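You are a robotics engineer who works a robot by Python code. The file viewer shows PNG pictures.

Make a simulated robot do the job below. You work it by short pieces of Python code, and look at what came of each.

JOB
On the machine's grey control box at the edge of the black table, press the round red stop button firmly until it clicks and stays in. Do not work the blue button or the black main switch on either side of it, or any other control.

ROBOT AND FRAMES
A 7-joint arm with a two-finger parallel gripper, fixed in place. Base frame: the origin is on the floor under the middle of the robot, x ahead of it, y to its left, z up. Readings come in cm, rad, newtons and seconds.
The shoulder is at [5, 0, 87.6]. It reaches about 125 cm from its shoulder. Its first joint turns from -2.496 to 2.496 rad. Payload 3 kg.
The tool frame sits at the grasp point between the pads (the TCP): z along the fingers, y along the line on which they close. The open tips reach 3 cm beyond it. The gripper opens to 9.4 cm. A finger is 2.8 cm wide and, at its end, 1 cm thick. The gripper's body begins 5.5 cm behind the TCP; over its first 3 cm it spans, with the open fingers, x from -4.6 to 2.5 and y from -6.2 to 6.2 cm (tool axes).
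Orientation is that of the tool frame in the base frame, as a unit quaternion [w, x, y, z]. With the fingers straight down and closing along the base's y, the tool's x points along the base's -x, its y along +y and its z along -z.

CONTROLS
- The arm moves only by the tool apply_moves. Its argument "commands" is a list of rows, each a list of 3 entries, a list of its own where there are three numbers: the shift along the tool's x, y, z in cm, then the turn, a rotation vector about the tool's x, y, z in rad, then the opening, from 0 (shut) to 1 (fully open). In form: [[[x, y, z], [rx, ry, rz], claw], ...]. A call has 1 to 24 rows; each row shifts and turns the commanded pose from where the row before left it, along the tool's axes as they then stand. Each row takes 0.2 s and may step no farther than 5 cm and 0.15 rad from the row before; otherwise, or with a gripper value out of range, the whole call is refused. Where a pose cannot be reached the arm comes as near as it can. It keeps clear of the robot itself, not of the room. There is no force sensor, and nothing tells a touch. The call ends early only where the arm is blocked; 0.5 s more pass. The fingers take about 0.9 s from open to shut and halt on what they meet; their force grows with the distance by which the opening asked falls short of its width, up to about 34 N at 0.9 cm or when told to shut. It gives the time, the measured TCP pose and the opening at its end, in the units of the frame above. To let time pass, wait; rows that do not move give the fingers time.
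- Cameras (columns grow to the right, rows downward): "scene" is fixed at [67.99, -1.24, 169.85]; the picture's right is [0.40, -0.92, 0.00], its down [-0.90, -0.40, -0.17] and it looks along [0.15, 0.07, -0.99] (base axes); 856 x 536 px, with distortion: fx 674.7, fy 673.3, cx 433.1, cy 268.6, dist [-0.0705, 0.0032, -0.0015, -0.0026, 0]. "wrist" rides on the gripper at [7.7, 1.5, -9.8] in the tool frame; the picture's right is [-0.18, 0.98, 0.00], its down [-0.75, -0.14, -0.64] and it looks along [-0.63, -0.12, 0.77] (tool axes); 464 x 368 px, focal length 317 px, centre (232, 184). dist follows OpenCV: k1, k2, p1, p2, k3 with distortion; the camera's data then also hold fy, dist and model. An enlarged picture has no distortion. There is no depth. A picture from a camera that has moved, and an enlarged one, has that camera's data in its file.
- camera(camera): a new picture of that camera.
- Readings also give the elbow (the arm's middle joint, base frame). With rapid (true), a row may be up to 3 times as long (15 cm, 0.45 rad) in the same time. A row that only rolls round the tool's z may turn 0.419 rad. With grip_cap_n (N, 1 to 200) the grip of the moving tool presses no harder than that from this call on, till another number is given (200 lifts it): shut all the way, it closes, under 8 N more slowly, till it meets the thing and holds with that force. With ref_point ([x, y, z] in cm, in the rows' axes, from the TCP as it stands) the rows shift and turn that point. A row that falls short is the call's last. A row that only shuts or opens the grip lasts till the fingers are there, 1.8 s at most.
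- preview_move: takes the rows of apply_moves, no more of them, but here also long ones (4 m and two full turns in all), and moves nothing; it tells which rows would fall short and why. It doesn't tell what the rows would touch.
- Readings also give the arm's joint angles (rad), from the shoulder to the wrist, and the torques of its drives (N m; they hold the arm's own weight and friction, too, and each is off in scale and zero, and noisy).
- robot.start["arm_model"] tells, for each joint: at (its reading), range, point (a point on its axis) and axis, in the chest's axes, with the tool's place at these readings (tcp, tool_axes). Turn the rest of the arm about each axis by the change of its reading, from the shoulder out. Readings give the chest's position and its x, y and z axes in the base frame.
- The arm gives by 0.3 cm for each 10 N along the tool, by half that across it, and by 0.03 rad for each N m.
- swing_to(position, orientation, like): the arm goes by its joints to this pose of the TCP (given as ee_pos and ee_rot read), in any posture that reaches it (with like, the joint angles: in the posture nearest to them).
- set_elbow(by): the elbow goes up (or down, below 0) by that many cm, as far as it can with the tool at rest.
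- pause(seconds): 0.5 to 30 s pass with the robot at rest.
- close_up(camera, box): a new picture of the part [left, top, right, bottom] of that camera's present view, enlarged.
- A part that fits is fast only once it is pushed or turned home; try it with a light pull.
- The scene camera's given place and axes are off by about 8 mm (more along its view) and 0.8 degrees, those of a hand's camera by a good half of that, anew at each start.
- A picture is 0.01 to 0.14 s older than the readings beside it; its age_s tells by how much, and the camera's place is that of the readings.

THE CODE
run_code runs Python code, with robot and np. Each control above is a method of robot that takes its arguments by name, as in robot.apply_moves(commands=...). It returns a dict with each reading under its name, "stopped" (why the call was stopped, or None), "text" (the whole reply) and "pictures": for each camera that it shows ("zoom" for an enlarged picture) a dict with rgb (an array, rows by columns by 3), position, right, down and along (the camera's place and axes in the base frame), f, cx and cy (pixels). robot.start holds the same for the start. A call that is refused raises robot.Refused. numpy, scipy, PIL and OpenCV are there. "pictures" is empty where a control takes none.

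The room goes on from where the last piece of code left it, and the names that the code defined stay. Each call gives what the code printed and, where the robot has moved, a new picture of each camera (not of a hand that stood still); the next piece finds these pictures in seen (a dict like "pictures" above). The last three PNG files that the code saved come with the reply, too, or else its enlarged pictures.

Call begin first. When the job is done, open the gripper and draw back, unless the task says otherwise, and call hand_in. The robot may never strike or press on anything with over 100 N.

Request:
begin()

```text
The code runs in /workdir/runs/start0.
time_s: 0.0
ee_pos: [54.17, 42.07, 107.39]
ee_rot: [0.0, -0.001, 1.0, 0.0]
finger_gap: 9.4
joint angles: [-0.731, 0.19, 0.017, 0.297, -0.03, 0.463, 0.717]
joint torques: [1.14, -24.41, 0.39, -3.18, 0.24, 0.19, 0.14]
elbow: [35.46, 25.6, 142.13]
chest position: [0.03, 0.0, 96.02]
chest axes: [[1.0, 0.0004, -0.0001], [-0.0004, 1.0, -0.0001], [0.0001, 0.0001, 1.0]]
at 0 s; pictures: scene, wrist
```

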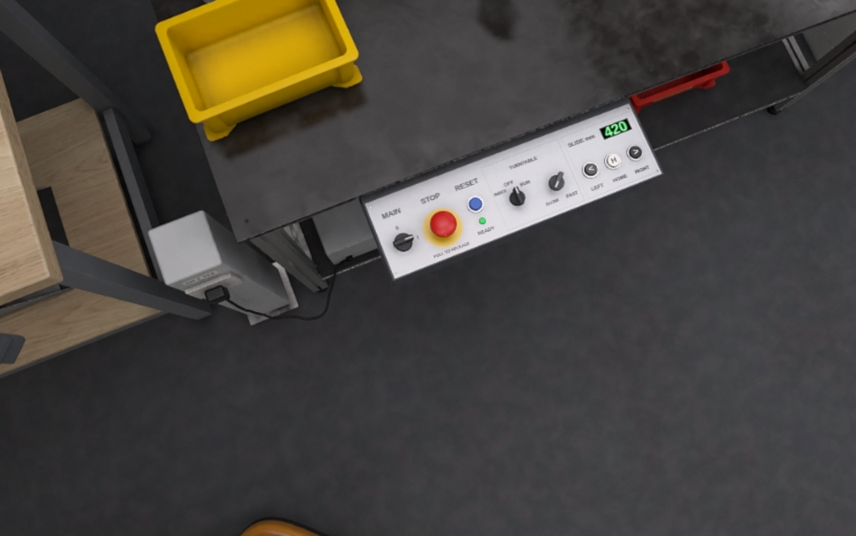

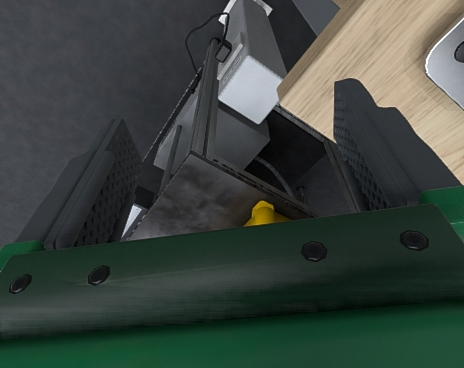

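```python
print(robot.start.keys())
for k,v in robot.start.items():
    if k not in ('pictures',): print(k, v)
for k,p in robot.start['pictures'].items():
    print(k,{a:b for a,b in p.items() if a!='rgb'})
r=robot.close_up(camera='scene',box=[350,150,550,290])
print({a:b for a,b in r['pictures']['zoom'].items() if a!='rgb'})
r2=robot.close_up(camera='scene',box=[330,70,690,300])
```

```text
dict_keys(['stopped', 'text', 'time_s', 'ee_pos', 'ee_rot', 'finger_gap', 'joint angles', 'joint torques', 'elbow', 'chest position', 'chest axes', 'pictures', 'arm_model'])
stopped None
text time_s: 0.0
ee_pos: [54.17, 42.07, 107.39]
ee_rot: [0.0, -0.001, 1.0, 0.0]
finger_gap: 9.4
joint angles: [-0.731, 0.19, 0.017, 0.297, -0.03, 0.463, 0.717]
joint torques: [1.14, -24.41, 0.39, -3.18, 0.24, 0.19, 0.14]
elbow: [35.46, 25.6, 142.13]
chest position: [0.03, 0.0, 96.02]
chest axes: [[1.0, 0.0004, -0.0001], [-0.0004, 1.0, -0.0001], [0.0001, 0.0001, 1.0]]
time_s 0.0
ee_pos [54.17, 42.07, 107.39]
ee_rot [0.0, -0.001, 1.0, 0.0]
finger_gap 9.4
joint angles [-0.731, 0.19, 0.017, 0.297, -0.03, 0.463, 0.717]
joint torques [1.14, -24.41, 0.39, -3.18, 0.24, 0.19, 0.14]
elbow [35.46, 25.6, 142.13]
chest position [0.03, 0.0, 96.02]
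chest axes [[1.0, 0.0004, -0.0001], [-0.0004, 1.0, -0.0001], [0.0001, 0.0001, 1.0]]
arm_model {'at': [-0.73059, 0.18954, 0.01763, 0.29636, -0.03037, 0.46251, 0.71663], 'range': [[-2.46091, 2.46091], [-0.41888, 0.64577], [-0.62832, 0.62832], [-0.29671, 0.64577], [-2.86234, 2.86234], [-0.68068, 0.68068], [-3.00197, 3.00197]], 'point': [[4.99, -0.01, -8.48], [8.4, 3.04, 15.66], [15.06, 8.81, 29.45], [35.27, 25.6, 45.82], [41.34, 30.89, 44.32], [54.14, 42.04, 30.82], [54.14, 42.05, 24.82]], 'axis': [[0.0001, 0.0001, -1.0], [-2.0019, 2.2343, 0.0], [1.2551, 1.1246, -1.0771], [-2.6108, 3.0281, 0.1193], [0.7411, 0.6462, -0.1823], [-1.9715, 2.2612, -0.0002], [0.0001, 0.0001, -1.0]], 'slides': [False, False, False, False, False, False, False], 'tcp': [54.14, 42.05, 11.32], 'tool_axes': [[-1.0, -0.0005, -0.0001], [-0.0005, 1.0, 0.0001], [0.0001, 0.0001, -1.0]]}
scene {'position': array([ 67.99,  -1.24, 169.85]), 'right': array([ 0.4033, -0.9151,  0.    ]), 'down': array([-0.9021, -0.3976, -0.1678]), 'along': array([ 0.1535,  0.0677, -0.9858]), 'f': 674.7, 'cx': 433.1, 'cy': 268.6, 'fy': 673.3, 'dist': array([-0.0705,  0.0032, -0.0015, -0.0026,  0.    ]), 'model': 'radial', 'age_s': 0.069}
wrist {'position': array([ 46.45,  43.63, 117.3 ]), 'right': array([0.1836, 0.983 , 0.0014]), 'down': array([ 0.7533, -0.1416,  0.6422]), 'along': array([ 0.6315, -0.1168, -0.7665]), 'f': 317.0, 'cx': 232.0, 'cy': 184.0, 'age_s': 0.075}
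{'position': array([ 67.99,  -1.24, 169.85]), 'right': array([ 0.4033, -0.9151,  0.    ]), 'down': array([-0.9021, -0.3976, -0.1678]), 'along': array([ 0.1535,  0.0677, -0.9858]), 'f': 2570.1, 'cx': 362.4, 'cy': 454.6, 'age_s': 0.069}
at 0 s; pictures: 002_zoom.png, 003_zoom.png
```

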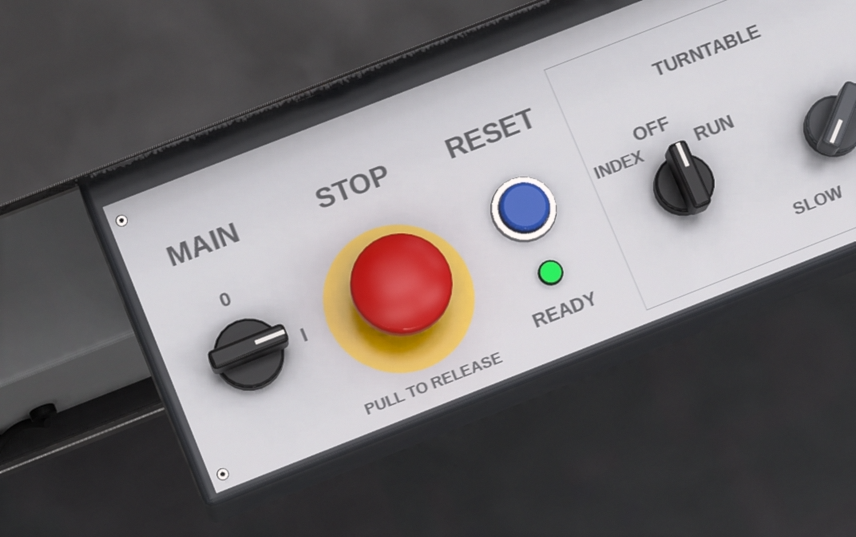

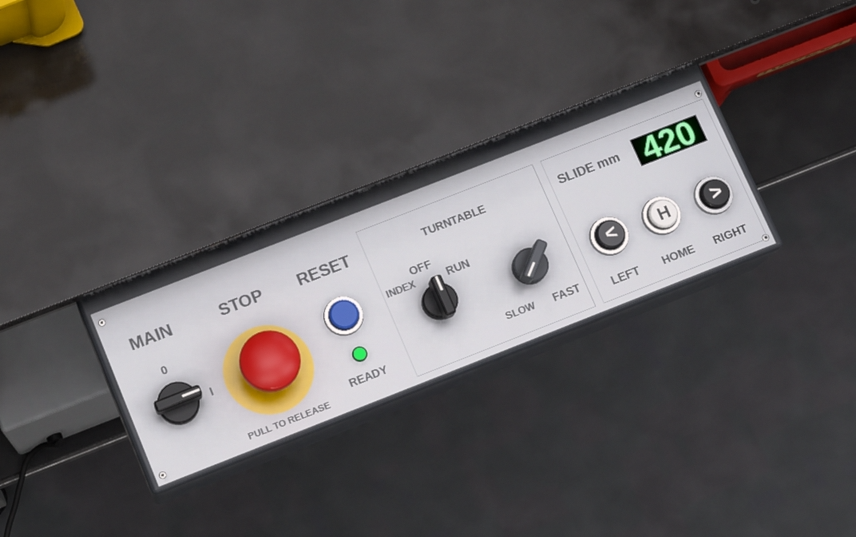

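```python
from scipy.spatial.transform import Rotation as Rot
import cv2
from PIL import Image
def q2R(q): return Rot.from_quat([q[1],q[2],q[3],q[0]]).as_matrix()
def R2q(R):
    q=Rot.from_matrix(R).as_quat(); return [q[3],q[0],q[1],q[2]]
state={'p':np.array(robot.start['ee_pos']),'R':q2R(robot.start['ee_rot']),'g':1.0}
def plan(p,R=None,g=None,step=4.0,rstep=0.12):
    p0,R0=state['p'],state['R']
    p=np.array(p,float)
    if R is None: R=R0
    if g is None: g=state['g']
    rv=Rot.from_matrix(R0.T@R).as_rotvec()
    n=int(max(1,np.ceil(np.linalg.norm(p-p0)/step),np.ceil(np.linalg.norm(rv)/rstep)))
    rows=[];Rc=R0.copy()
    for i in range(n):
        rows.append([list(map(float,Rc.T@(p-p0)/n)),list(map(float,rv/n)),float(g)])
        Rc=Rc@Rot.from_rotvec(rv/n).as_matrix()
    return rows,p,R,g
def show(r):
    print({k:r[k] for k in ('stopped','time_s','ee_pos','ee_rot','finger_gap','joint angles','joint torques','elbow')})
def go(p,R=None,g=None,step=4.0,rstep=0.12,quiet=False):
    rows,p,R,g=plan(p,R,g,step,rstep)
    for i in range(0,len(rows),24):
        r=robot.apply_moves(commands=rows[i:i+24])
        if r['stopped']: break
    state.update(p=p,R=R,g=g)
    if r['stopped'] or np.linalg.norm(np.array(r['ee_pos'])-p)>1: print('!!!',r['text'])
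    elif not quiet: show(r)
    return r
rows,*_=plan([66,10,107.4])
print(robot.preview_move(commands=rows)['text'])
r=go([66,10,107.4])
print(r['pictures'].keys())
```

```text
every row is in reach
{'stopped': None, 'time_s': 2.3, 'ee_pos': [66.04, 9.88, 107.58], 'ee_rot': [0.0, -0.001, 1.0, 0.0], 'finger_gap': 9.4, 'joint angles': [-0.358, 0.159, 0.164, 0.323, -0.293, 0.452, 0.267], 'joint torques': [1.22, -22.41, -1.97, -3.22, 0.16, 0.4, 0.1], 'elbow': [42.28, 3.26, 142.64]}
dict_keys([])
at 2 s; pictures: scene, wrist
```

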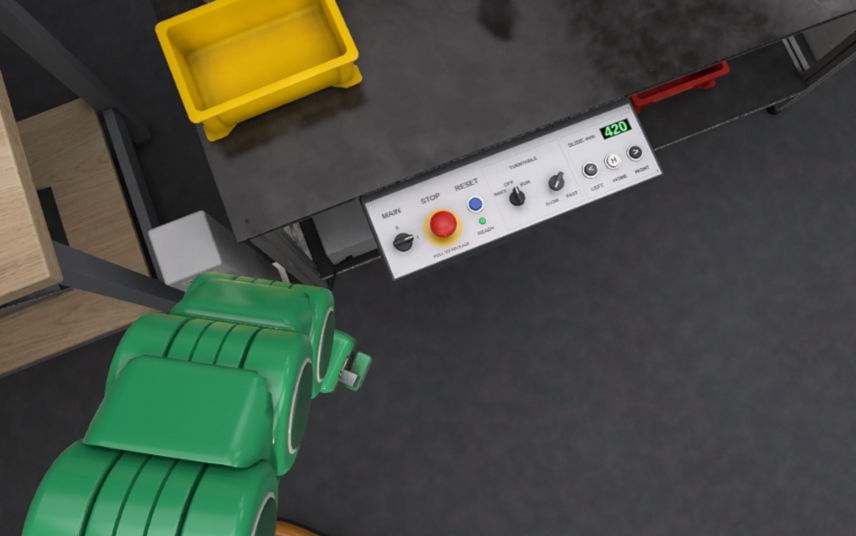

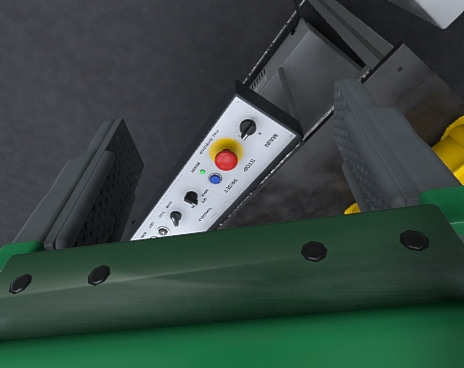

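```python
zs=robot.close_up(camera='scene',box=[350,150,550,290])['pictures']['zoom']
zw1=robot.close_up(camera='wrist',box=[160,80,310,230])['pictures']['zoom']
print({a:b for a,b in zw1.items() if a!='rgb'},zw1['rgb'].shape)
```

```text
{'position': array([ 58.23,  11.43, 117.36]), 'right': array([0.1825, 0.9833, 0.0044]), 'down': array([ 0.7539, -0.1428,  0.6413]), 'along': array([ 0.6311, -0.1137, -0.7673]), 'f': 777.6, 'cx': 224.6, 'cy': 255.1, 'age_s': 0.069} (368, 464, 3)
at 2 s; pictures: 007_zoom.png, 008_zoom.png
```

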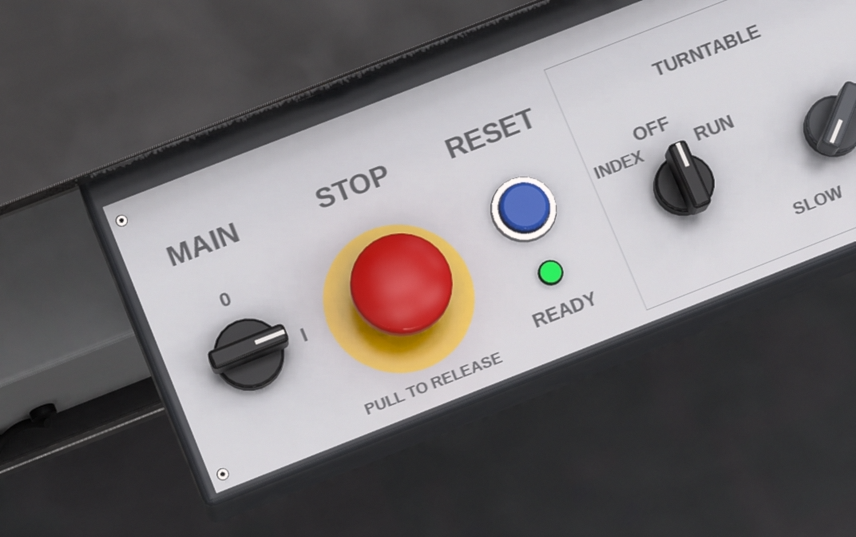

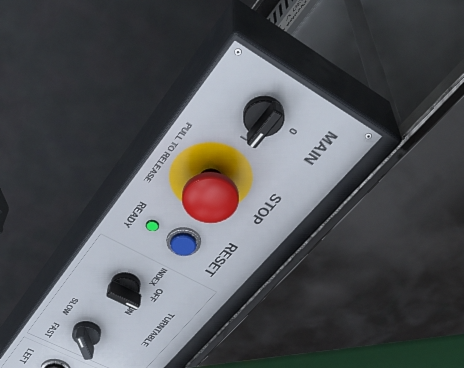

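```python
def ray(c,u,v):
    d=c['right']*(u-c['cx'])/c['f']+c['down']*(v-c['cy'])/c['f']+c['along']
    return c['position'],d/np.linalg.norm(d)
def tri(obs):
    A=np.zeros((3,3));b=np.zeros(3);rs=[ray(*o) for o in obs]
    for o,d in rs:
        M=np.eye(3)-np.outer(d,d);A+=M;b+=M@o
    X=np.linalg.solve(A,b)
    return X,[float(np.linalg.norm(np.cross(X-o,d))) for o,d in rs]
def proj(c,X):
    d=np.array(X)-c['position'];z=d@c['along']
    return np.array([c['cx']+c['f']*(d@c['right'])/z,c['cy']+c['f']*(d@c['down'])/z])
pts={'screw_top':((121.5,220),(368.5,136)),'screw_bot':((222.5,474),(238,51.5)),'lamp':((550.5,272),(152.5,226)),'blue':((524,207),(183.5,244)),'red':((401.5,283),(210,197)),'yellow':((399,299),(211,174)),'boxcorner':((647,309),(102,234))}
P={}
for k,(a,b) in pts.items():
    P[k],e=tri([(zs,*a),(zw1,*b)]);print(k,P[k].round(2),np.round(e,2))
```

```text
screw_top [87.9  17.14 71.16] [0.92 0.92]
screw_bot [79.93  9.32 71.93] [0.9 0.9]
lamp [92.26  0.83 72.18] [0.97 0.97]
blue [94.25  2.76 72.28] [0.99 0.99]
red [89.17  5.79 73.97] [0.96 0.96]
yellow [89.14  5.85 71.22] [0.97 0.97]
boxcorner [92.41 -3.12 72.04] [0.94 0.94]
at 2 s; pictures: none, as the robot has not moved
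```

```python
R0=q2R([0,0,1,0])
def Ryaw(deg): return Rot.from_euler('z',deg,degrees=True).as_matrix()@R0
views=[]
def snap(X=(89.2,5.8,72),half=110):
    r=robot.camera(camera='wrist'); c=r['pictures']['wrist']
    u,v=proj(c,X)
    hw=half;hh=half*368/464
    u=np.clip(u,hw,464-hw);v=np.clip(v,hh,368-hh)
    z=robot.close_up(camera='wrist',box=[int(u-hw),int(v-hh),int(u+hw),int(v+hh)])
    d=z['pictures']['zoom'];d['ee_pos']=z.get('ee_pos',r.get('ee_pos'));d['ee_rot']=z.get('ee_rot',r.get('ee_rot'))
    views.append(d);print(len(views)-1,{a:b for a,b in d.items() if a!='rgb'})
    return d
for p,y in [([75,8,95],0),([80,-3,95],45),([77,14,95],-35)]:
    rows,*_=plan(p,Ryaw(y));t=robot.preview_move(commands=rows)['text'];print(t)
    if 'every row' not in t: break
    go(p,Ryaw(y));snap()
```

```text
every row is in reach
{'stopped': None, 'time_s': 3.6, 'ee_pos': [75.15, 7.93, 95.09], 'ee_rot': [-0.002, -0.001, 1.0, 0.0], 'finger_gap': 9.4, 'joint angles': [-0.353, 0.265, 0.192, 0.269, -0.281, 0.417, 0.161], 'joint torques': [2.07, -26.87, -2.78, -6.58, 0.06, 1.28, 0.0], 'elbow': [51.61, 4.12, 132.55]}
0 {'position': array([ 67.48,   9.56, 104.96]), 'right': array([1.841e-01, 9.829e-01, 5.000e-04]), 'down': array([ 0.7566, -0.1421,  0.6383]), 'along': array([ 0.6274, -0.1172, -0.7698]), 'f': 668.5, 'cx': 227.8, 'cy': 253.6, 'age_s': 0.092, 'ee_pos': None, 'ee_rot': None}
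every row is in reach
{'stopped': None, 'time_s': 5.5, 'ee_pos': [80.05, -3.13, 95.03], 'ee_rot': [0.0, -0.382, 0.924, 0.001], 'finger_gap': 9.4, 'joint angles': [-0.29, 0.309, 0.239, 0.192, -0.283, 0.466, -0.84], 'joint torques': [1.39, -27.12, -3.75, -3.86, 0.21, 0.37, 0.06], 'elbow': [55.12, -1.85, 129.38]}
1 {'position': array([ 73.54,  -7.59, 104.75]), 'right': array([-0.5638,  0.8259,  0.0023]), 'down': array([0.6327, 0.4301, 0.6439]), 'along': array([ 0.5308,  0.3646, -0.765 ]), 'f': 666.5, 'cx': 196.3, 'cy': 279.7, 'age_s': 0.069, 'ee_pos': None, 'ee_rot': None}
every row is in reach
{'stopped': None, 'time_s': 8.5, 'ee_pos': [77.06, 13.98, 95.07], 'ee_rot': [0.002, 0.302, 0.953, -0.002], 'finger_gap': 9.4, 'joint angles': [-0.506, 0.288, 0.234, 0.225, -0.311, 0.443, 0.827], 'joint torques': [2.03, -26.64, -3.92, -3.46, 0.32, 0.29, 0.13], 'elbow': [52.82, 9.25, 130.53]}
2 {'position': array([ 71.51,  19.61, 104.91]), 'right': array([7.161e-01, 6.979e-01, 4.000e-04]), 'down': array([ 0.5327, -0.5467,  0.646 ]), 'along': array([ 0.4511, -0.4624, -0.7634]), 'f': 668.5, 'cx': 181.4, 'cy': 257.8, 'age_s': 0.077, 'ee_pos': None, 'ee_rot': None}
at 8 s; pictures: scene, wrist, 012_zoom.png, 016_zoom.png, 020_zoom.png
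```

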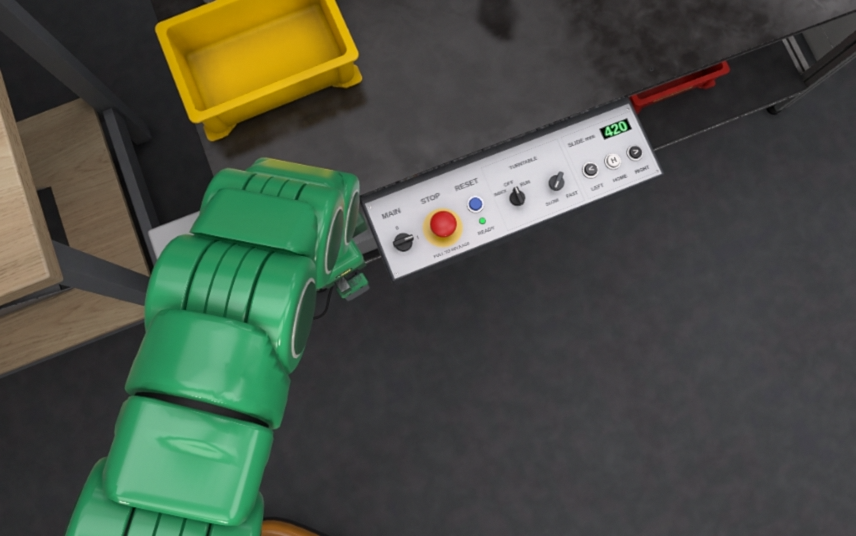

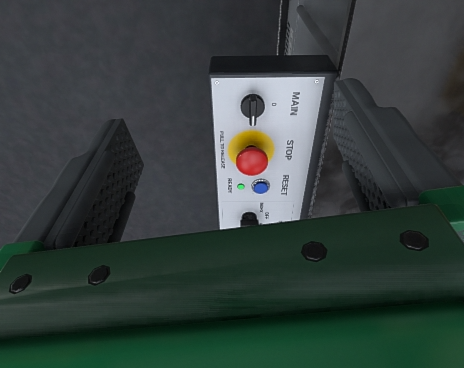

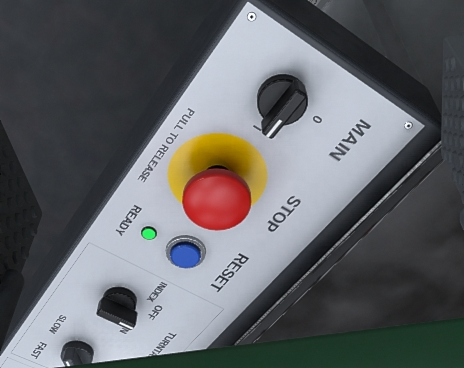

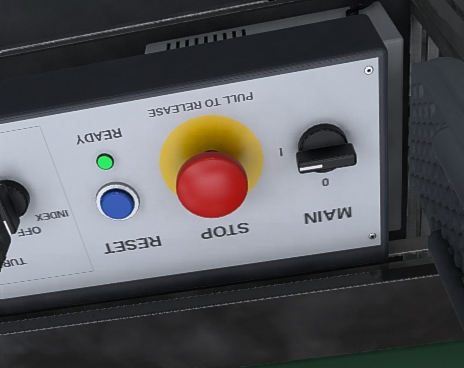

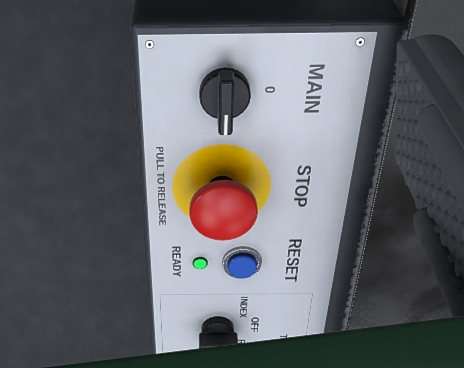

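```python
from scipy.optimize import least_squares
allv=[zw1]+views
def blob(c,kind):
    im=c['rgb'].astype(float);R,G,B=im[...,0],im[...,1],im[...,2]
    m={'red':(R>1.5*G)&(R>1.5*B)&(R>70),'lamp':(G>170)&(G>R*1.5)&(G>B*1.25),'blue':(B>1.5*R)&(B>1.3*G)&(B>70),'yellow':(R>B+50)&(G>B+35)&(G>0.65*R)}[kind]
    n,l,s,ce=cv2.connectedComponentsWithStats(m.astype(np.uint8));i=1+np.argmax(s[1:,4])
    mm=(l==i).astype(np.uint8)
    cs,_=cv2.findContours(mm,cv2.RETR_EXTERNAL,cv2.CHAIN_APPROX_NONE)
    return cv2.fitEllipse(cs[0]),cs[0][:,0,:]
for c in allv+[zs]:
    print([ (k,np.round(np.r_[blob(c,k)[0][0],blob(c,k)[0][1]],1).tolist()) for k in ('red','lamp','blue')])
obs={'screw_top':[(368.5,136),(408.5,126),(372.5,236),(360,42)],'screw_bot':[(238,51.5),(252,16.5),(369,70),(149.5,44.5)]}
for k in ('red','lamp','blue'): obs[k]=[blob(c,k)[0][0] for c in allv]
for k in obs:
    X,e=tri([(c,*o) for c,o in zip(allv,obs[k])]);print(k,X.round(2),np.round(e,2))
def corr(c,x):
    M=np.c_[c['right'],c['down'],c['along']]
    M2=M@Rot.from_rotvec(x[3:6]).as_matrix()
    d=dict(c);d.update(position=c['position']+M@x[:3],right=M2[:,0],down=M2[:,1],along=M2[:,2]);return d
ks=list(obs)
def res(x):
    r=[]
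    for j,k in enumerate(ks):
        for c,o in zip(allv,obs[k]):
            r+=list((proj(corr(c,x),x[6+3*j:9+3*j])-o)/1.5)
    return np.r_[r,x[:3]/0.4,x[3:6]/0.007]
s=least_squares(res,np.r_[np.zeros(6),np.concatenate([P[k] for k in ks])])
cov=np.linalg.inv(s.jac.T@s.jac);sd=np.sqrt(np.diag(cov))
print(s.x[:6].round(4),sd[:6].round(4),s.cost)
for j,k in enumerate(ks): print(k,s.x[6+3*j:9+3*j].round(2),sd[6+3*j:9+3*j].round(2))
print(np.round(s.fun*1.5,1))
```

```text
[('red', [210.4, 195.9, 52.8, 57.0]), ('lamp', [151.9, 225.9, 7.8, 10.2]), ('blue', [182.7, 244.7, 20.2, 26.4])]
[('red', [217.0, 197.5, 64.2, 69.2]), ('lamp', [148.3, 233.5, 9.3, 12.0]), ('blue', [184.8, 255.5, 23.2, 30.7])]
[('red', [211.6, 183.8, 66.7, 71.8]), ('lamp', [104.5, 162.0, 11.8, 13.8]), ('blue', [116.4, 204.5, 26.7, 33.5])]
[('red', [223.3, 208.7, 61.7, 68.1]), ('lamp', [199.6, 263.5, 8.8, 11.4]), ('blue', [241.7, 266.2, 22.3, 30.6])]
[('red', [400.8, 284.4, 101.8, 102.7]), ('lamp', [550.4, 271.6, 19.3, 19.8]), ('blue', [524.0, 206.9, 47.8, 49.7])]
screw_top [88.16 16.24 70.3 ] [0.1  0.15 0.13 0.19]
screw_bot [80.23  8.33 70.29] [0.11 0.15 0.13 0.2 ]
red [89.69  4.65 72.41] [0.13 0.12 0.1  0.2 ]
lamp [93.07 -0.63 70.33] [0.16 0.1  0.12 0.19]
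blue [95.09  1.36 70.62] [0.14 0.11 0.13 0.19]
[-8.630e-02 -5.323e-01 -4.956e-01  1.000e-04 -4.800e-03 -2.200e-03] [0.1563 0.3257 0.3458 0.0033 0.0031 0.0064] 11.120127734210312
screw_top [88.13 16.31 69.1 ] [0.11 0.13 0.67]
screw_bot [79.93  8.15 69.12] [0.13 0.08 0.64]
red [89.71  4.34 71.31] [0.1  0.08 0.64]
lamp [93.21 -1.12 69.16] [0.15 0.13 0.68]
blue [95.3   0.93 69.45] [0.16 0.11 0.68]
[ 1.2  0.1 -2.6  0.3  0.8  0.3  0.7 -0.5 -0.  -1.  -2.4  1.3  1.1  0.4
  1.3 -1.  -0.4  0.7 -1.6  0.9  0.9 -0.3  1.  -1.3 -1.1  0.8 -1.   0.3
  0.8 -0.2  1.2 -1.  -0.6  1.  -1.3  0.1  0.7 -0.1  1.  -0.9 -0.3 -2.
 -1.9  0.  -1.  -0.5]
at 8 s; pictures: none, as the robot has not moved
```

```python
B=np.array([89.7,4.4,71.5])
R45=Ryaw(45)
Rt=R45@Rot.from_euler('y',-20,degrees=True).as_matrix()
print(Rt[:,2])
Rt2=R45@Rot.from_euler('y',20,degrees=True).as_matrix()
print(Rt2[:,2])
Rf=Rt if Rt[0,2]>0 else Rt2   # fingers leaning forward
Rb=Rt2 if Rt[0,2]>0 else Rt
def viewpose(R,dist):
    al=R@np.array([-0.63,-0.12,0.77]);dn=R@np.array([-0.75,-0.14,-0.64])
    cam=B-al*dist+dn*dist*0.08
    return cam-R@np.array([7.7,1.5,-9.8])
for R,d in [(Rb,27),(R45,25),(Rf,32)]:
    p=viewpose(R,d);print(p)
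    rows,*_=plan(p,R);t=robot.preview_move(commands=rows)['text'];print(t)
    if 'every row' not in t: continue
    go(p,R,step=3);snap(B,half=140)
```

```text
[ 0.24184476  0.24184476 -0.93969262]
[-0.24184476 -0.24184476 -0.93969262]
[86.56594278  3.29901619 85.75638788]
would fall short: row 11, 12 (row 11: joint 6 at its end (1 is at the shoulder); short by 1.0 cm and 0.087 rad; no clear posture reaches the last pose from here; it does with the tool turned by [-0.175, -0.175, 0.087] rad about the base axes)
[84.20578031  0.63112086 82.23      ]
every row is in reach
{'stopped': None, 'time_s': 11.3, 'ee_pos': [84.06, 0.59, 82.42], 'ee_rot': [0.0, -0.381, 0.924, 0.001], 'finger_gap': 9.4, 'joint angles': [-0.304, 0.394, 0.216, 0.162, -0.164, 0.426, -0.834], 'joint torques': [0.22, -29.58, -2.22, -4.15, 0.19, 0.48, 0.05], 'elbow': [59.95, 1.74, 119.02]}
3 {'position': array([77.51, -3.8 , 92.21]), 'right': array([-0.5616,  0.8274,  0.0023]), 'down': array([0.6352, 0.4295, 0.6419]), 'along': array([ 0.5301,  0.3619, -0.7667]), 'f': 525.3, 'cx': 235.3, 'cy': 227.1, 'age_s': 0.069, 'ee_pos': None, 'ee_rot': None}
[77.31014219 -5.18745222 83.37973857]
every row is in reach
{'stopped': None, 'time_s': 12.5, 'ee_pos': [77.16, -5.35, 83.17], 'ee_rot': [0.16, -0.375, 0.911, 0.067], 'finger_gap': 9.4, 'joint angles': [-0.201, 0.281, 0.365, 0.328, -0.204, 0.241, -1.058], 'joint torques': [0.24, -25.09, -4.27, -0.18, 0.75, -0.73, 0.07], 'elbow': [51.25, -11.86, 123.83]}
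4 {'position': array([ 68.68, -11.65,  89.86]), 'right': array([-0.5696,  0.8194,  0.0639]), 'down': array([0.448 , 0.2444, 0.86  ]), 'along': array([ 0.6891,  0.5185, -0.5063]), 'f': 525.3, 'cx': 232.0, 'cy': 225.4, 'age_s': 0.099, 'ee_pos': None, 'ee_rot': None}
at 12 s; pictures: scene, wrist, 026_zoom.png, 030_zoom.png
```

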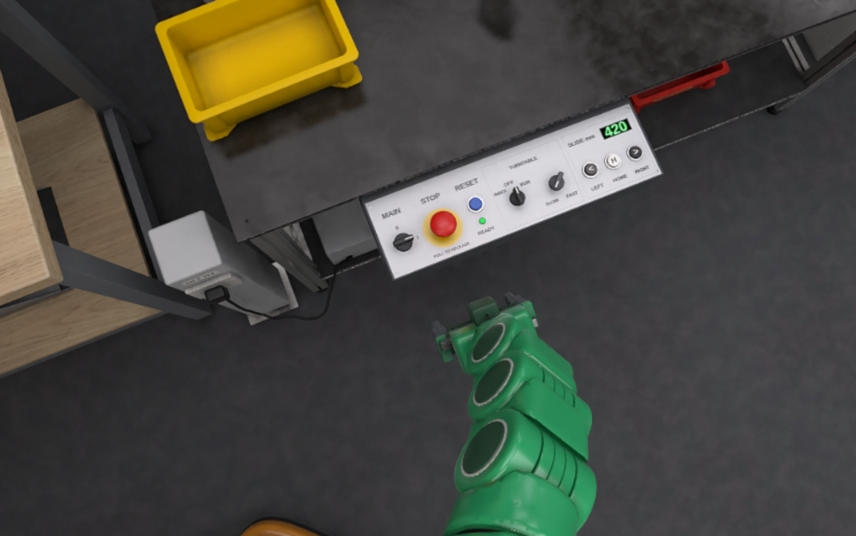

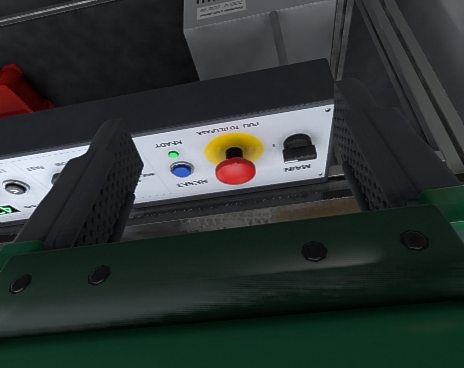

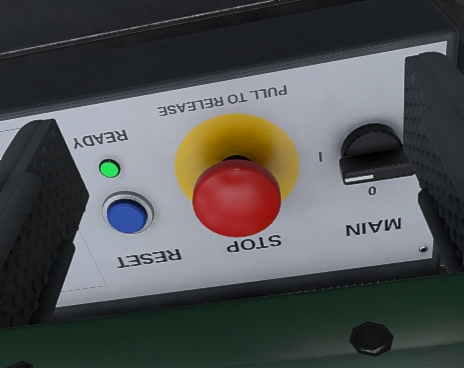

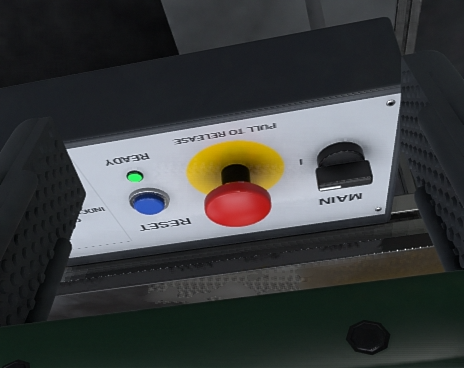

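```python
pose_cmp=(state['p'].copy(),state['R'].copy())
before=robot.close_up(camera='wrist',box=[160,110,320,220])['pictures']['zoom']
allv=[zw1]+views
obs={'screw_top':[(368.5,136),(408.5,126),(372.5,236),(360,42),(423,249),(378,209.5)],'screw_bot':[(238,51.5),(252,16.5),(369,70),(149.5,44.5),None,(390.5,102.5)]}
for k in ('red','lamp','blue'): obs[k]=[blob(c,k)[0][0] for c in allv]
ks=list(obs)
def res(x):
    r=[]
    for j,k in enumerate(ks):
        for c,o in zip(allv,obs[k]):
            if o is not None: r+=list((proj(corr(c,x),x[6+3*j:9+3*j])-o)/1.5)
    return np.r_[r,x[:3]/0.4,x[3:6]/0.007]
s=least_squares(res,np.r_[np.zeros(6),np.concatenate([P[k] for k in ks])])
cov=np.linalg.inv(s.jac.T@s.jac);sd=np.sqrt(np.diag(cov))
print(s.x[:6].round(4),sd[:6].round(4),s.cost)
for j,k in enumerate(ks): print(k,s.x[6+3*j:9+3*j].round(2),sd[6+3*j:9+3*j].round(2))
print(np.round(s.fun*1.5,1))
xc=s.x[:6]
for c in allv:
    e=blob(c,'red')[0];cc=corr(c,xc);d=(s.x[12:15]-cc['position'])@cc['along']
    print(np.round(np.array(e[1])*d/c['f'],2), np.degrees(np.arccos(-ray(cc,*e[0])[1][2])).round(1))
```

```text
[ 8.250e-02  3.955e-01 -6.849e-01 -3.500e-03 -6.900e-03  4.000e-04] [0.0972 0.155  0.2794 0.0021 0.0024 0.0058] 19.012410728465866
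screw_top [88.15 16.03 71.14] [0.08 0.08 0.2 ]
screw_bot [80.23  8.16 71.07] [0.08 0.07 0.19]
red [89.61  4.44 73.33] [0.07 0.06 0.19]
lamp [93.02 -0.88 71.22] [0.1  0.08 0.2 ]
blue [95.1   1.11 71.45] [0.11 0.08 0.2 ]
[ 0.   0.1 -2.9  0.2  1.9  0.2  1.4 -0.9 -1.2  0.3  0.7  0.1 -0.2 -0.1
 -3.   1.3  1.5  0.1  1.9 -1.4  0.2 -0.2 -0.5  0.4 -2.4  1.1  2.  -0.1
  0.9 -1.1 -0.6  1.6  0.3 -1.8 -0.8  0.4 -1.9  0.7  1.   0.   1.3 -0.7
  0.8  0.4 -0.7 -0.6 -0.5  0.4 -1.9  0.4  0.7  0.1  1.5 -0.8  0.4 -0.5
 -0.2  0.3  0.3  1.5 -2.6 -0.7 -1.5  0.1]
[3.74 4.03] 35.7
[3.79 4.09] 35.1
[3.76 4.05] 32.1
[3.69 4.07] 36.4
[3.79 4.19] 36.8
[2.72 4.04] 57.5
at 12 s; pictures: 032_zoom.png
```

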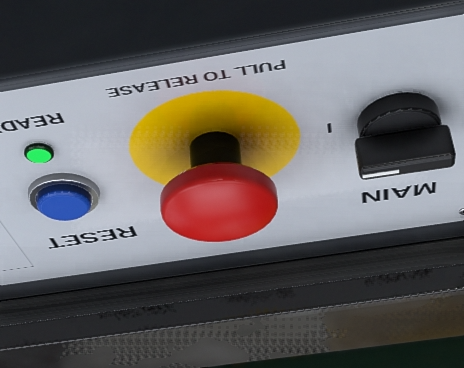

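```python
go([80,-3,85],R45,step=3)
r=go([80,-3,85],R45,g=0.0)
rows,*_=plan([89.6,4.45,74],R45);print(robot.preview_move(commands=rows)['text'])
go([89.6,4.45,85],step=2.5)
r=go([89.6,4.45,82],step=1)
z=robot.close_up(camera='wrist',box=[130,40,350,220])
```

```text
{'stopped': None, 'time_s': 13.6, 'ee_pos': [79.89, -3.12, 85.02], 'ee_rot': [0.0, -0.383, 0.924, -0.002], 'finger_gap': 9.4, 'joint angles': [-0.218, 0.339, 0.202, 0.234, -0.23, 0.387, -0.824], 'joint torques': [1.58, -29.73, -1.05, -2.71, 0.15, 0.64, 0.04], 'elbow': [57.42, -2.24, 123.94]}
{'stopped': None, 'time_s': 14.7, 'ee_pos': [79.88, -3.09, 85.01], 'ee_rot': [0.0, -0.383, 0.924, -0.002], 'finger_gap': 0.02, 'joint angles': [-0.218, 0.339, 0.202, 0.234, -0.23, 0.389, -0.824], 'joint torques': [1.33, -28.92, -2.64, -2.23, 0.23, 0.12, 0.1], 'elbow': [57.42, -2.24, 123.94]}
every row is in reach
{'stopped': None, 'time_s': 16.8, 'ee_pos': [89.57, 4.2, 85.24], 'ee_rot': [0.0, -0.383, 0.924, -0.002], 'finger_gap': 0.02, 'joint angles': [-0.311, 0.471, 0.175, 0.023, -0.058, 0.545, -0.824], 'joint torques': [0.89, -32.67, 0.09, -4.19, 0.24, 0.13, 0.08], 'elbow': [63.1, 5.42, 114.71]}
{'stopped': None, 'time_s': 17.9, 'ee_pos': [89.79, 4.34, 82.14], 'ee_rot': [0.0, -0.383, 0.924, -0.002], 'finger_gap': 0.02, 'joint angles': [-0.309, 0.48, 0.175, 0.031, -0.047, 0.524, -0.822], 'joint torques': [1.49, -34.18, -0.48, -3.56, 0.28, 0.01, 0.08], 'elbow': [63.19, 5.64, 113.11]}
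at 18 s; pictures: scene, wrist, 038_zoom.png
```

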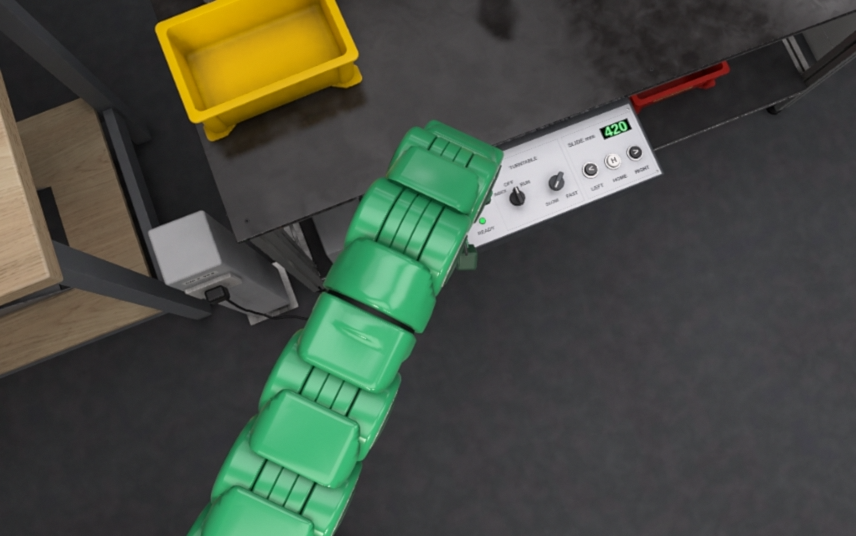

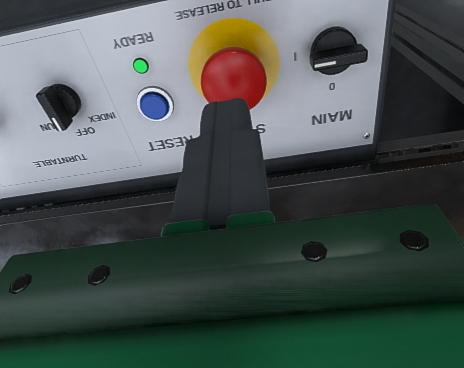

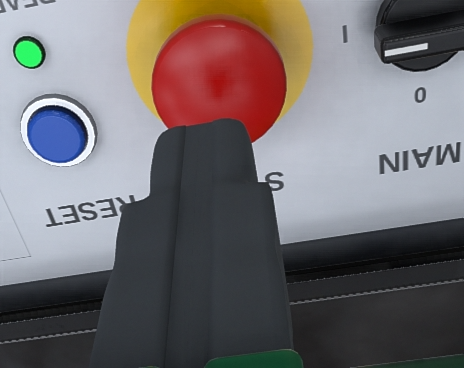

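```python
c=seen['wrist'];cc=corr(c,xc)
for j,k in enumerate(ks): print(k,proj(cc,s.x[6+3*j:9+3*j]).round(1),proj(c,s.x[6+3*j:9+3*j]).round(1))
print([ (k,np.round(np.r_[blob(c,k)[0][0],blob(c,k)[0][1]],1).tolist()) for k in ('red','lamp','blue')])
p=np.array(r['ee_pos']);R=q2R(r['ee_rot'])
for t in [(0,0,3),(0.7,0,3),(1.4,0,3),(1.4,1,3),(1.4,-1,3)]: print(t,proj(cc,p+R@t).round(1),proj(c,p+R@t).round(1))
def stepz(z):
    r=go([89.6,4.45,z],step=0.4,quiet=True)
    print(round(z,2),r['ee_pos'],'dz',round(r['ee_pos'][2]-z,2),r['joint torques'],r['stopped']);return r
for zc in (81,80,79,78.5): r=stepz(zc)
z=robot.close_up(camera='wrist',box=[130,0,350,175])
```

```text
screw_top [365.7 137.9] [367.8 143. ]
screw_bot [380.6 -28.3] [384.9 -27. ]
red [234.  84.] [233.2  88.2]
lamp [141.4  69.2] [137.4  72.4]
blue [154.4 109. ] [150.9 113.3]
[('red', [233.5, 76.9, 59.0, 67.5]), ('lamp', [140.1, 65.8, 10.6, 13.2]), ('blue', [153.5, 106.0, 23.6, 29.3])]
(0, 0, 3) [229.9 133. ] [229.3 140.2]
(0.7, 0, 3) [227.1 120.6] [226.4 127.4]
(1.4, 0, 3) [224.1 107.4] [223.3 113.7]
(1.4, 1, 3) [245.3 103.6] [245.5 109.9]
(1.4, -1, 3) [203.3 111.1] [201.4 117.5]
81 [89.53, 4.31, 81.1] dz 0.1 [0.95, -35.33, -0.54, -3.74, 0.26, 0.17, 0.01] None
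80 [89.53, 4.3, 80.22] dz 0.22 [0.79, -32.71, -0.06, -3.59, 0.3, 0.26, 0.19] None
79 [89.59, 4.28, 79.16] dz 0.16 [0.8, -33.56, -0.49, -3.2, 0.28, -0.1, 0.02] None
78.5 [89.6, 4.27, 78.62] dz 0.12 [1.27, -33.6, 0.1, -3.9, 0.16, 0.12, 0.11] None
at 21 s; pictures: scene, wrist, 044_zoom.png
```

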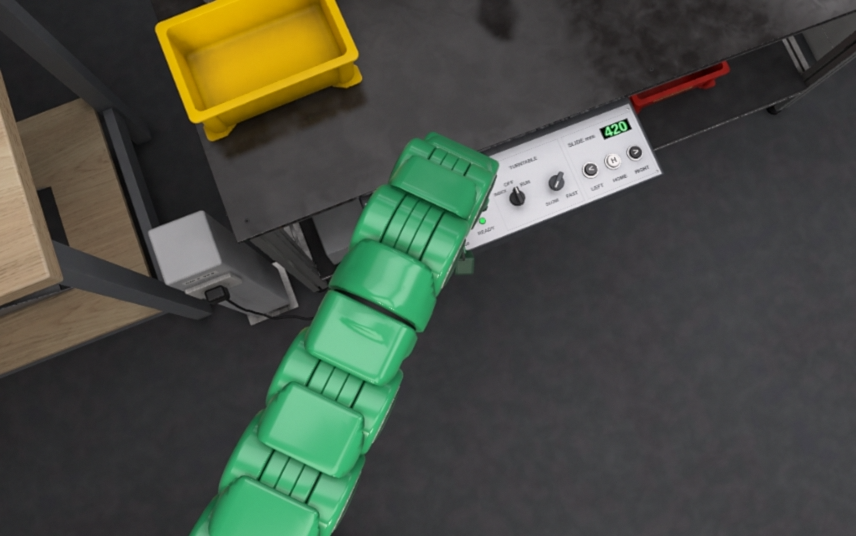

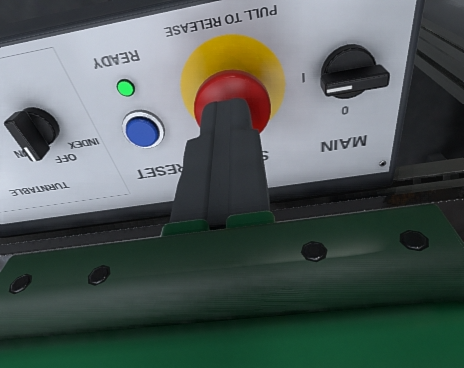

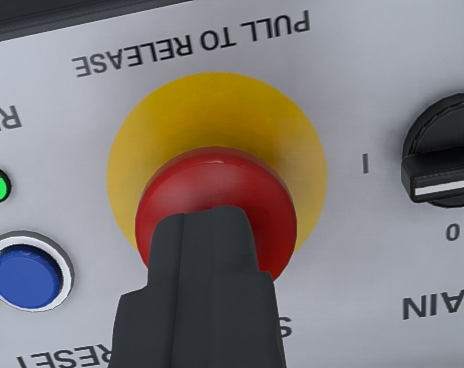

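```python
def lamp_px(c):
    u,v=proj(corr(c,xc),s.x[15:18]);u=int(u);v=int(v)-3
    im=c['rgb'][v-16:v+16,u-16:u+16].astype(float)
    return int(((im[...,1]>170)&(im[...,1]>1.5*im[...,0])).sum())
log=[]
zc=78.5
while zc>75.0:
    zc-=0.25
    r=stepz(zc);c=robot.camera(camera='wrist')['pictures']['wrist'];n=lamp_px(c);log.append((zc,r,c));print('   lamp',n)
    if r['stopped'] or r['ee_pos'][2]-zc>0.85 or n<30: break
z=robot.close_up(camera='wrist',box=[100,20,370,200])
```

```text
78.25 [89.57, 4.49, 78.32] dz 0.07 [1.9, -32.87, 0.28, -1.74, 0.26, -0.22, 0.03] None
   lamp 156
78.0 [89.59, 4.41, 78.16] dz 0.16 [0.85, -32.27, 0.36, -3.67, 0.15, 0.27, 0.1] None
   lamp 162
77.75 [89.59, 4.47, 77.7] dz -0.05 [1.44, -32.75, 0.62, -3.33, 0.21, 0.26, 0.19] None
   lamp 169
77.5 [89.38, 4.45, 77.58] dz 0.08 [1.22, -33.68, -0.1, -3.8, 0.15, 0.18, 0.14] None
   lamp 170
77.25 [89.51, 4.46, 77.49] dz 0.24 [1.36, -15.09, -0.37, 0.17, 0.24, -0.58, 0.05] None
   lamp 169
77.0 [89.5, 4.46, 77.47] dz 0.47 [4.34, -8.41, 3.02, 6.34, -0.51, 1.33, 0.13] None
   lamp 172
76.75 [89.6, 4.34, 76.83] dz 0.08 [0.45, -24.98, 0.28, -0.9, 0.03, 1.1, 0.08] None
   lamp 0
at 25 s; pictures: scene, wrist, 060_zoom.png
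```

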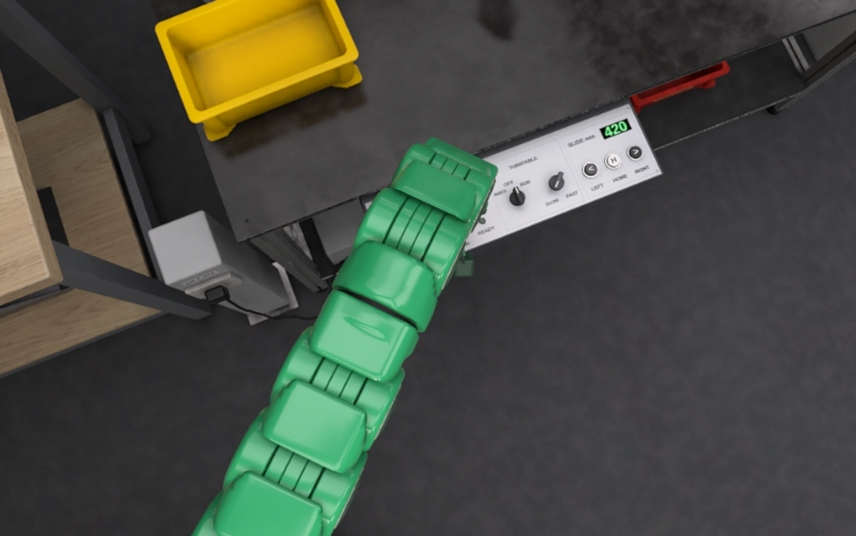

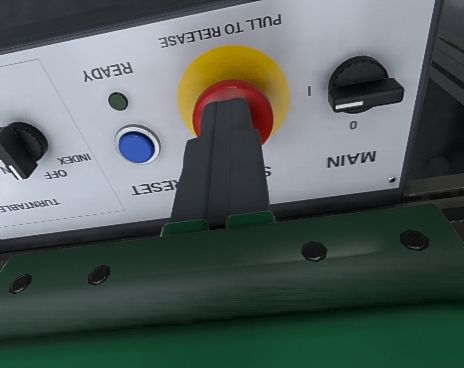

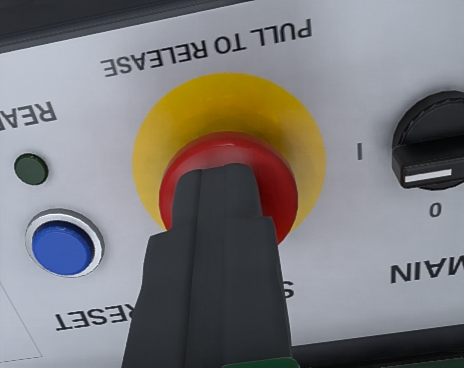

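```python
for i in range(5):
    zc-=0.2
    r=stepz(zc)
    if r['stopped'] or r['ee_pos'][2]-zc>0.35 or r['joint torques'][1]>-13: break
go([89.6,4.45,79],step=0.6)
go([89.6,4.45,85],step=2)
go([80,-3,85],step=3)
go([80,-3,85],g=1.0)
go(*pose_cmp,step=3)
robot.pause(seconds=3)
after=robot.close_up(camera='wrist',box=[160,110,320,220])['pictures']['zoom']
zs2=robot.close_up(camera='scene',box=[330,70,690,300])['pictures']['zoom']
Image.fromarray(np.hstack([before['rgb'],after['rgb']])).save('cmp.png')
Image.fromarray(zs2['rgb']).save('panel.png')
for c in (before,after): print(blob(c,'red')[0],blob(c,'blue')[0],c['position'])
```

```text
76.55 [89.59, 4.34, 76.83] dz 0.28 [1.06, -12.78, 0.28, 2.88, 0.43, -0.13, 0.07] None
{'stopped': None, 'time_s': 27.0, 'ee_pos': [89.56, 4.29, 79.13], 'ee_rot': [0.0, -0.383, 0.924, -0.002], 'finger_gap': 0.02, 'joint angles': [-0.297, 0.489, 0.168, 0.038, -0.037, 0.506, -0.819], 'joint torques': [1.46, -32.64, -0.24, -3.0, 0.29, 0.02, 0.09], 'elbow': [63.65, 5.15, 110.88]}
{'stopped': None, 'time_s': 28.1, 'ee_pos': [89.45, 4.44, 85.14], 'ee_rot': [-0.001, -0.383, 0.924, -0.001], 'finger_gap': 0.02, 'joint angles': [-0.311, 0.471, 0.175, 0.021, -0.056, 0.545, -0.822], 'joint torques': [0.87, -31.49, -0.35, -2.33, 0.24, -0.06, 0.13], 'elbow': [62.96, 5.35, 114.58]}
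{'stopped': None, 'time_s': 29.5, 'ee_pos': [80.07, -3.11, 84.99], 'ee_rot': [0.001, -0.383, 0.924, -0.002], 'finger_gap': 0.02, 'joint angles': [-0.25, 0.339, 0.227, 0.229, -0.257, 0.391, -0.829], 'joint torques': [0.38, -27.56, -3.39, -0.59, 0.28, -0.24, 0.07], 'elbow': [57.31, -2.28, 123.71]}
{'stopped': None, 'time_s': 30.6, 'ee_pos': [80.12, -3.12, 84.99], 'ee_rot': [0.0, -0.383, 0.924, -0.003], 'finger_gap': 9.39, 'joint angles': [-0.25, 0.34, 0.227, 0.227, -0.255, 0.393, -0.831], 'joint torques': [1.13, -28.53, -2.18, -2.61, 0.13, 0.21, 0.06], 'elbow': [57.28, -2.14, 123.52]}
{'stopped': None, 'time_s': 31.7, 'ee_pos': [77.36, -5.42, 83.38], 'ee_rot': [0.159, -0.376, 0.91, 0.066], 'finger_gap': 9.39, 'joint angles': [-0.213, 0.281, 0.374, 0.325, -0.222, 0.244, -1.051], 'joint torques': [0.46, -24.49, -4.41, -0.57, 0.73, -0.6, 0.1], 'elbow': [51.23, -11.76, 123.82]}
((218.43930053710938, 201.96798706054688), (78.68132781982422, 118.16454315185547), 85.62265014648438) ((62.25309753417969, 204.01385498046875), (30.9493465423584, 55.28240966796875), 95.23587036132812) [ 68.68 -11.65  89.86]
((219.93128967285156, 176.85552978515625), (98.88733673095703, 116.0594253540039), 56.94211959838867) ((62.342952728271484, 201.16246032714844), (31.25791358947754, 55.71702194213867), 95.10386657714844) [ 68.74 -11.68  90.12]
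at 35 s; pictures: scene, wrist, cmp.png, panel.png
```

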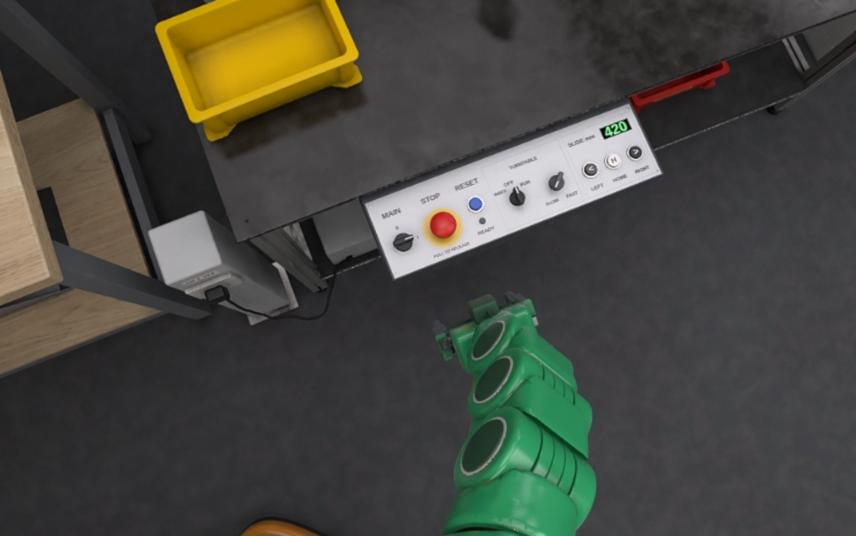

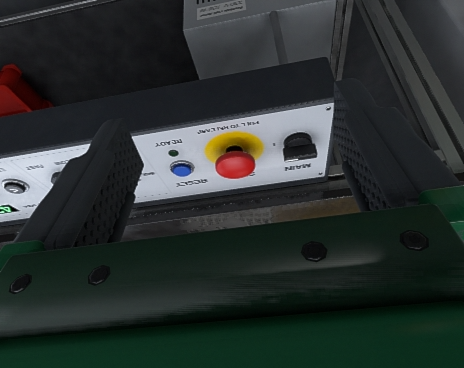

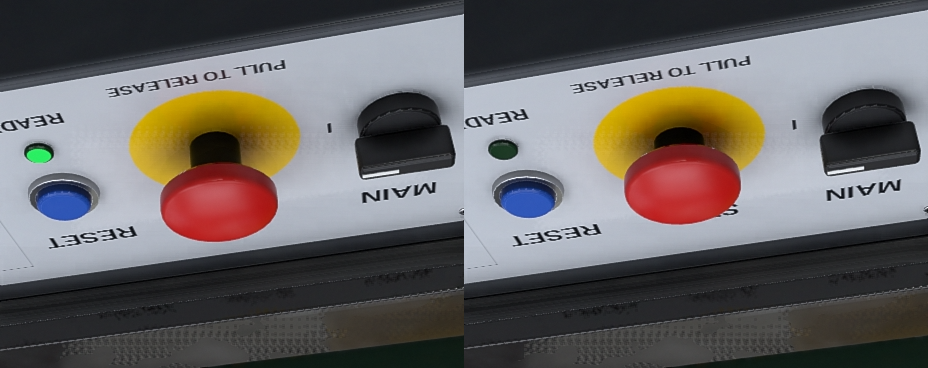

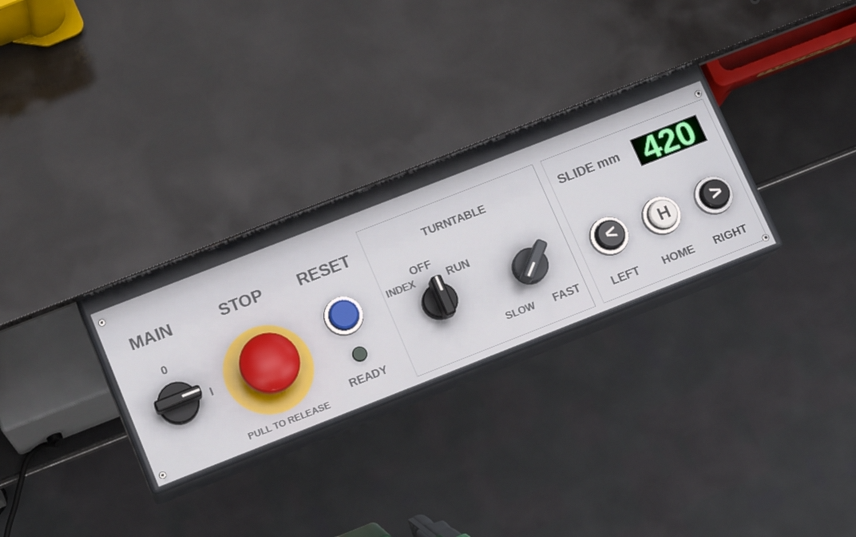

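```python
rows,*_=plan([68,-5,100],R45);t=robot.preview_move(commands=rows)['text'];print(t)
if 'every row' in t: go([68,-5,100],R45)
robot.pause(seconds=2)
z=robot.close_up(camera='scene',box=[350,150,550,290])
```

```text
every row is in reach
{'stopped': None, 'time_s': 36.2, 'ee_pos': [68.07, -5.09, 100.2], 'ee_rot': [0.001, -0.38, 0.925, -0.002], 'finger_gap': 9.39, 'joint angles': [-0.098, 0.188, 0.162, 0.344, -0.297, 0.396, -0.747], 'joint torques': [0.63, -24.83, -2.27, -2.75, 0.26, -0.15, 0.01], 'elbow': [45.11, -6.06, 138.39]}
at 38 s; pictures: scene, wrist, 075_zoom.png
```

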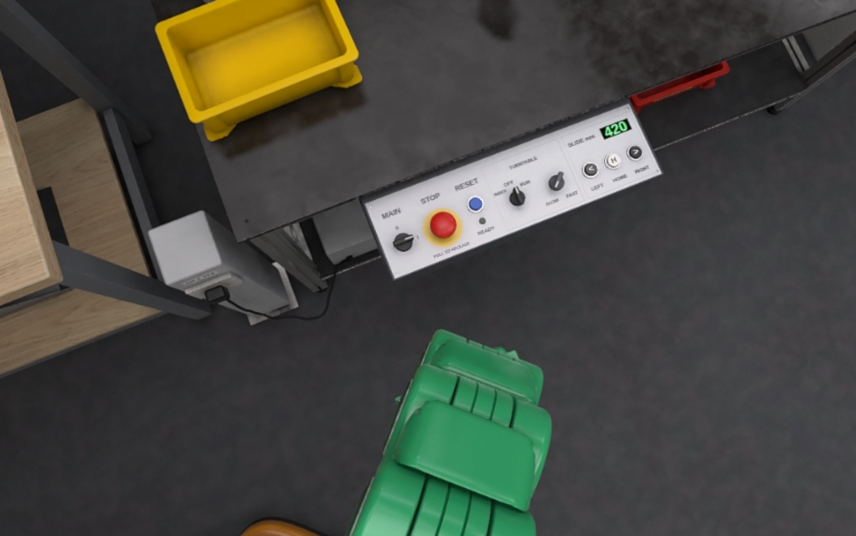

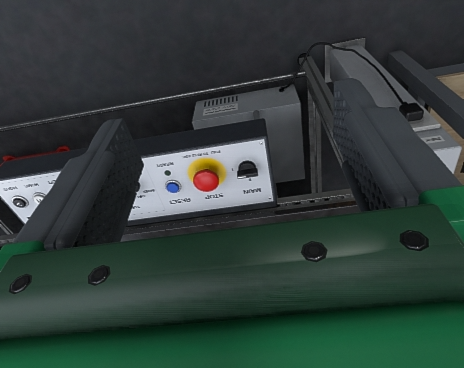

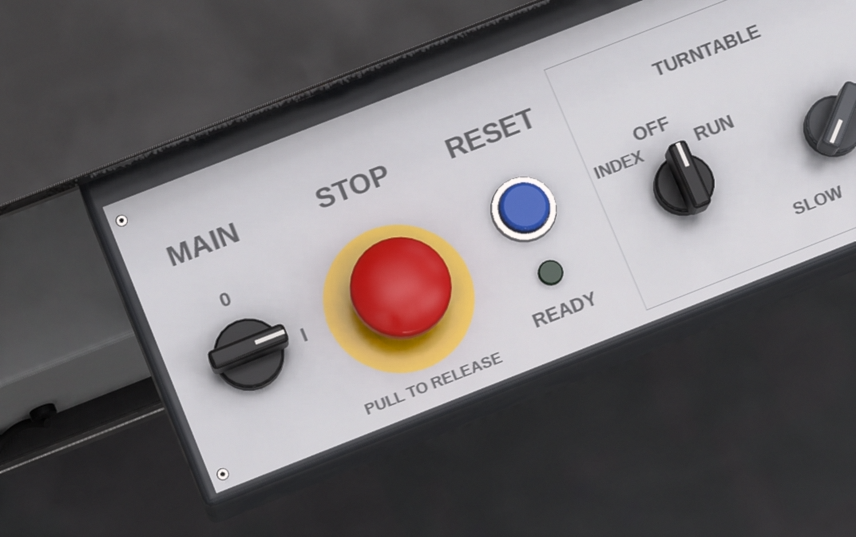

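Request:
hand_in()

```text
Handed in.
```

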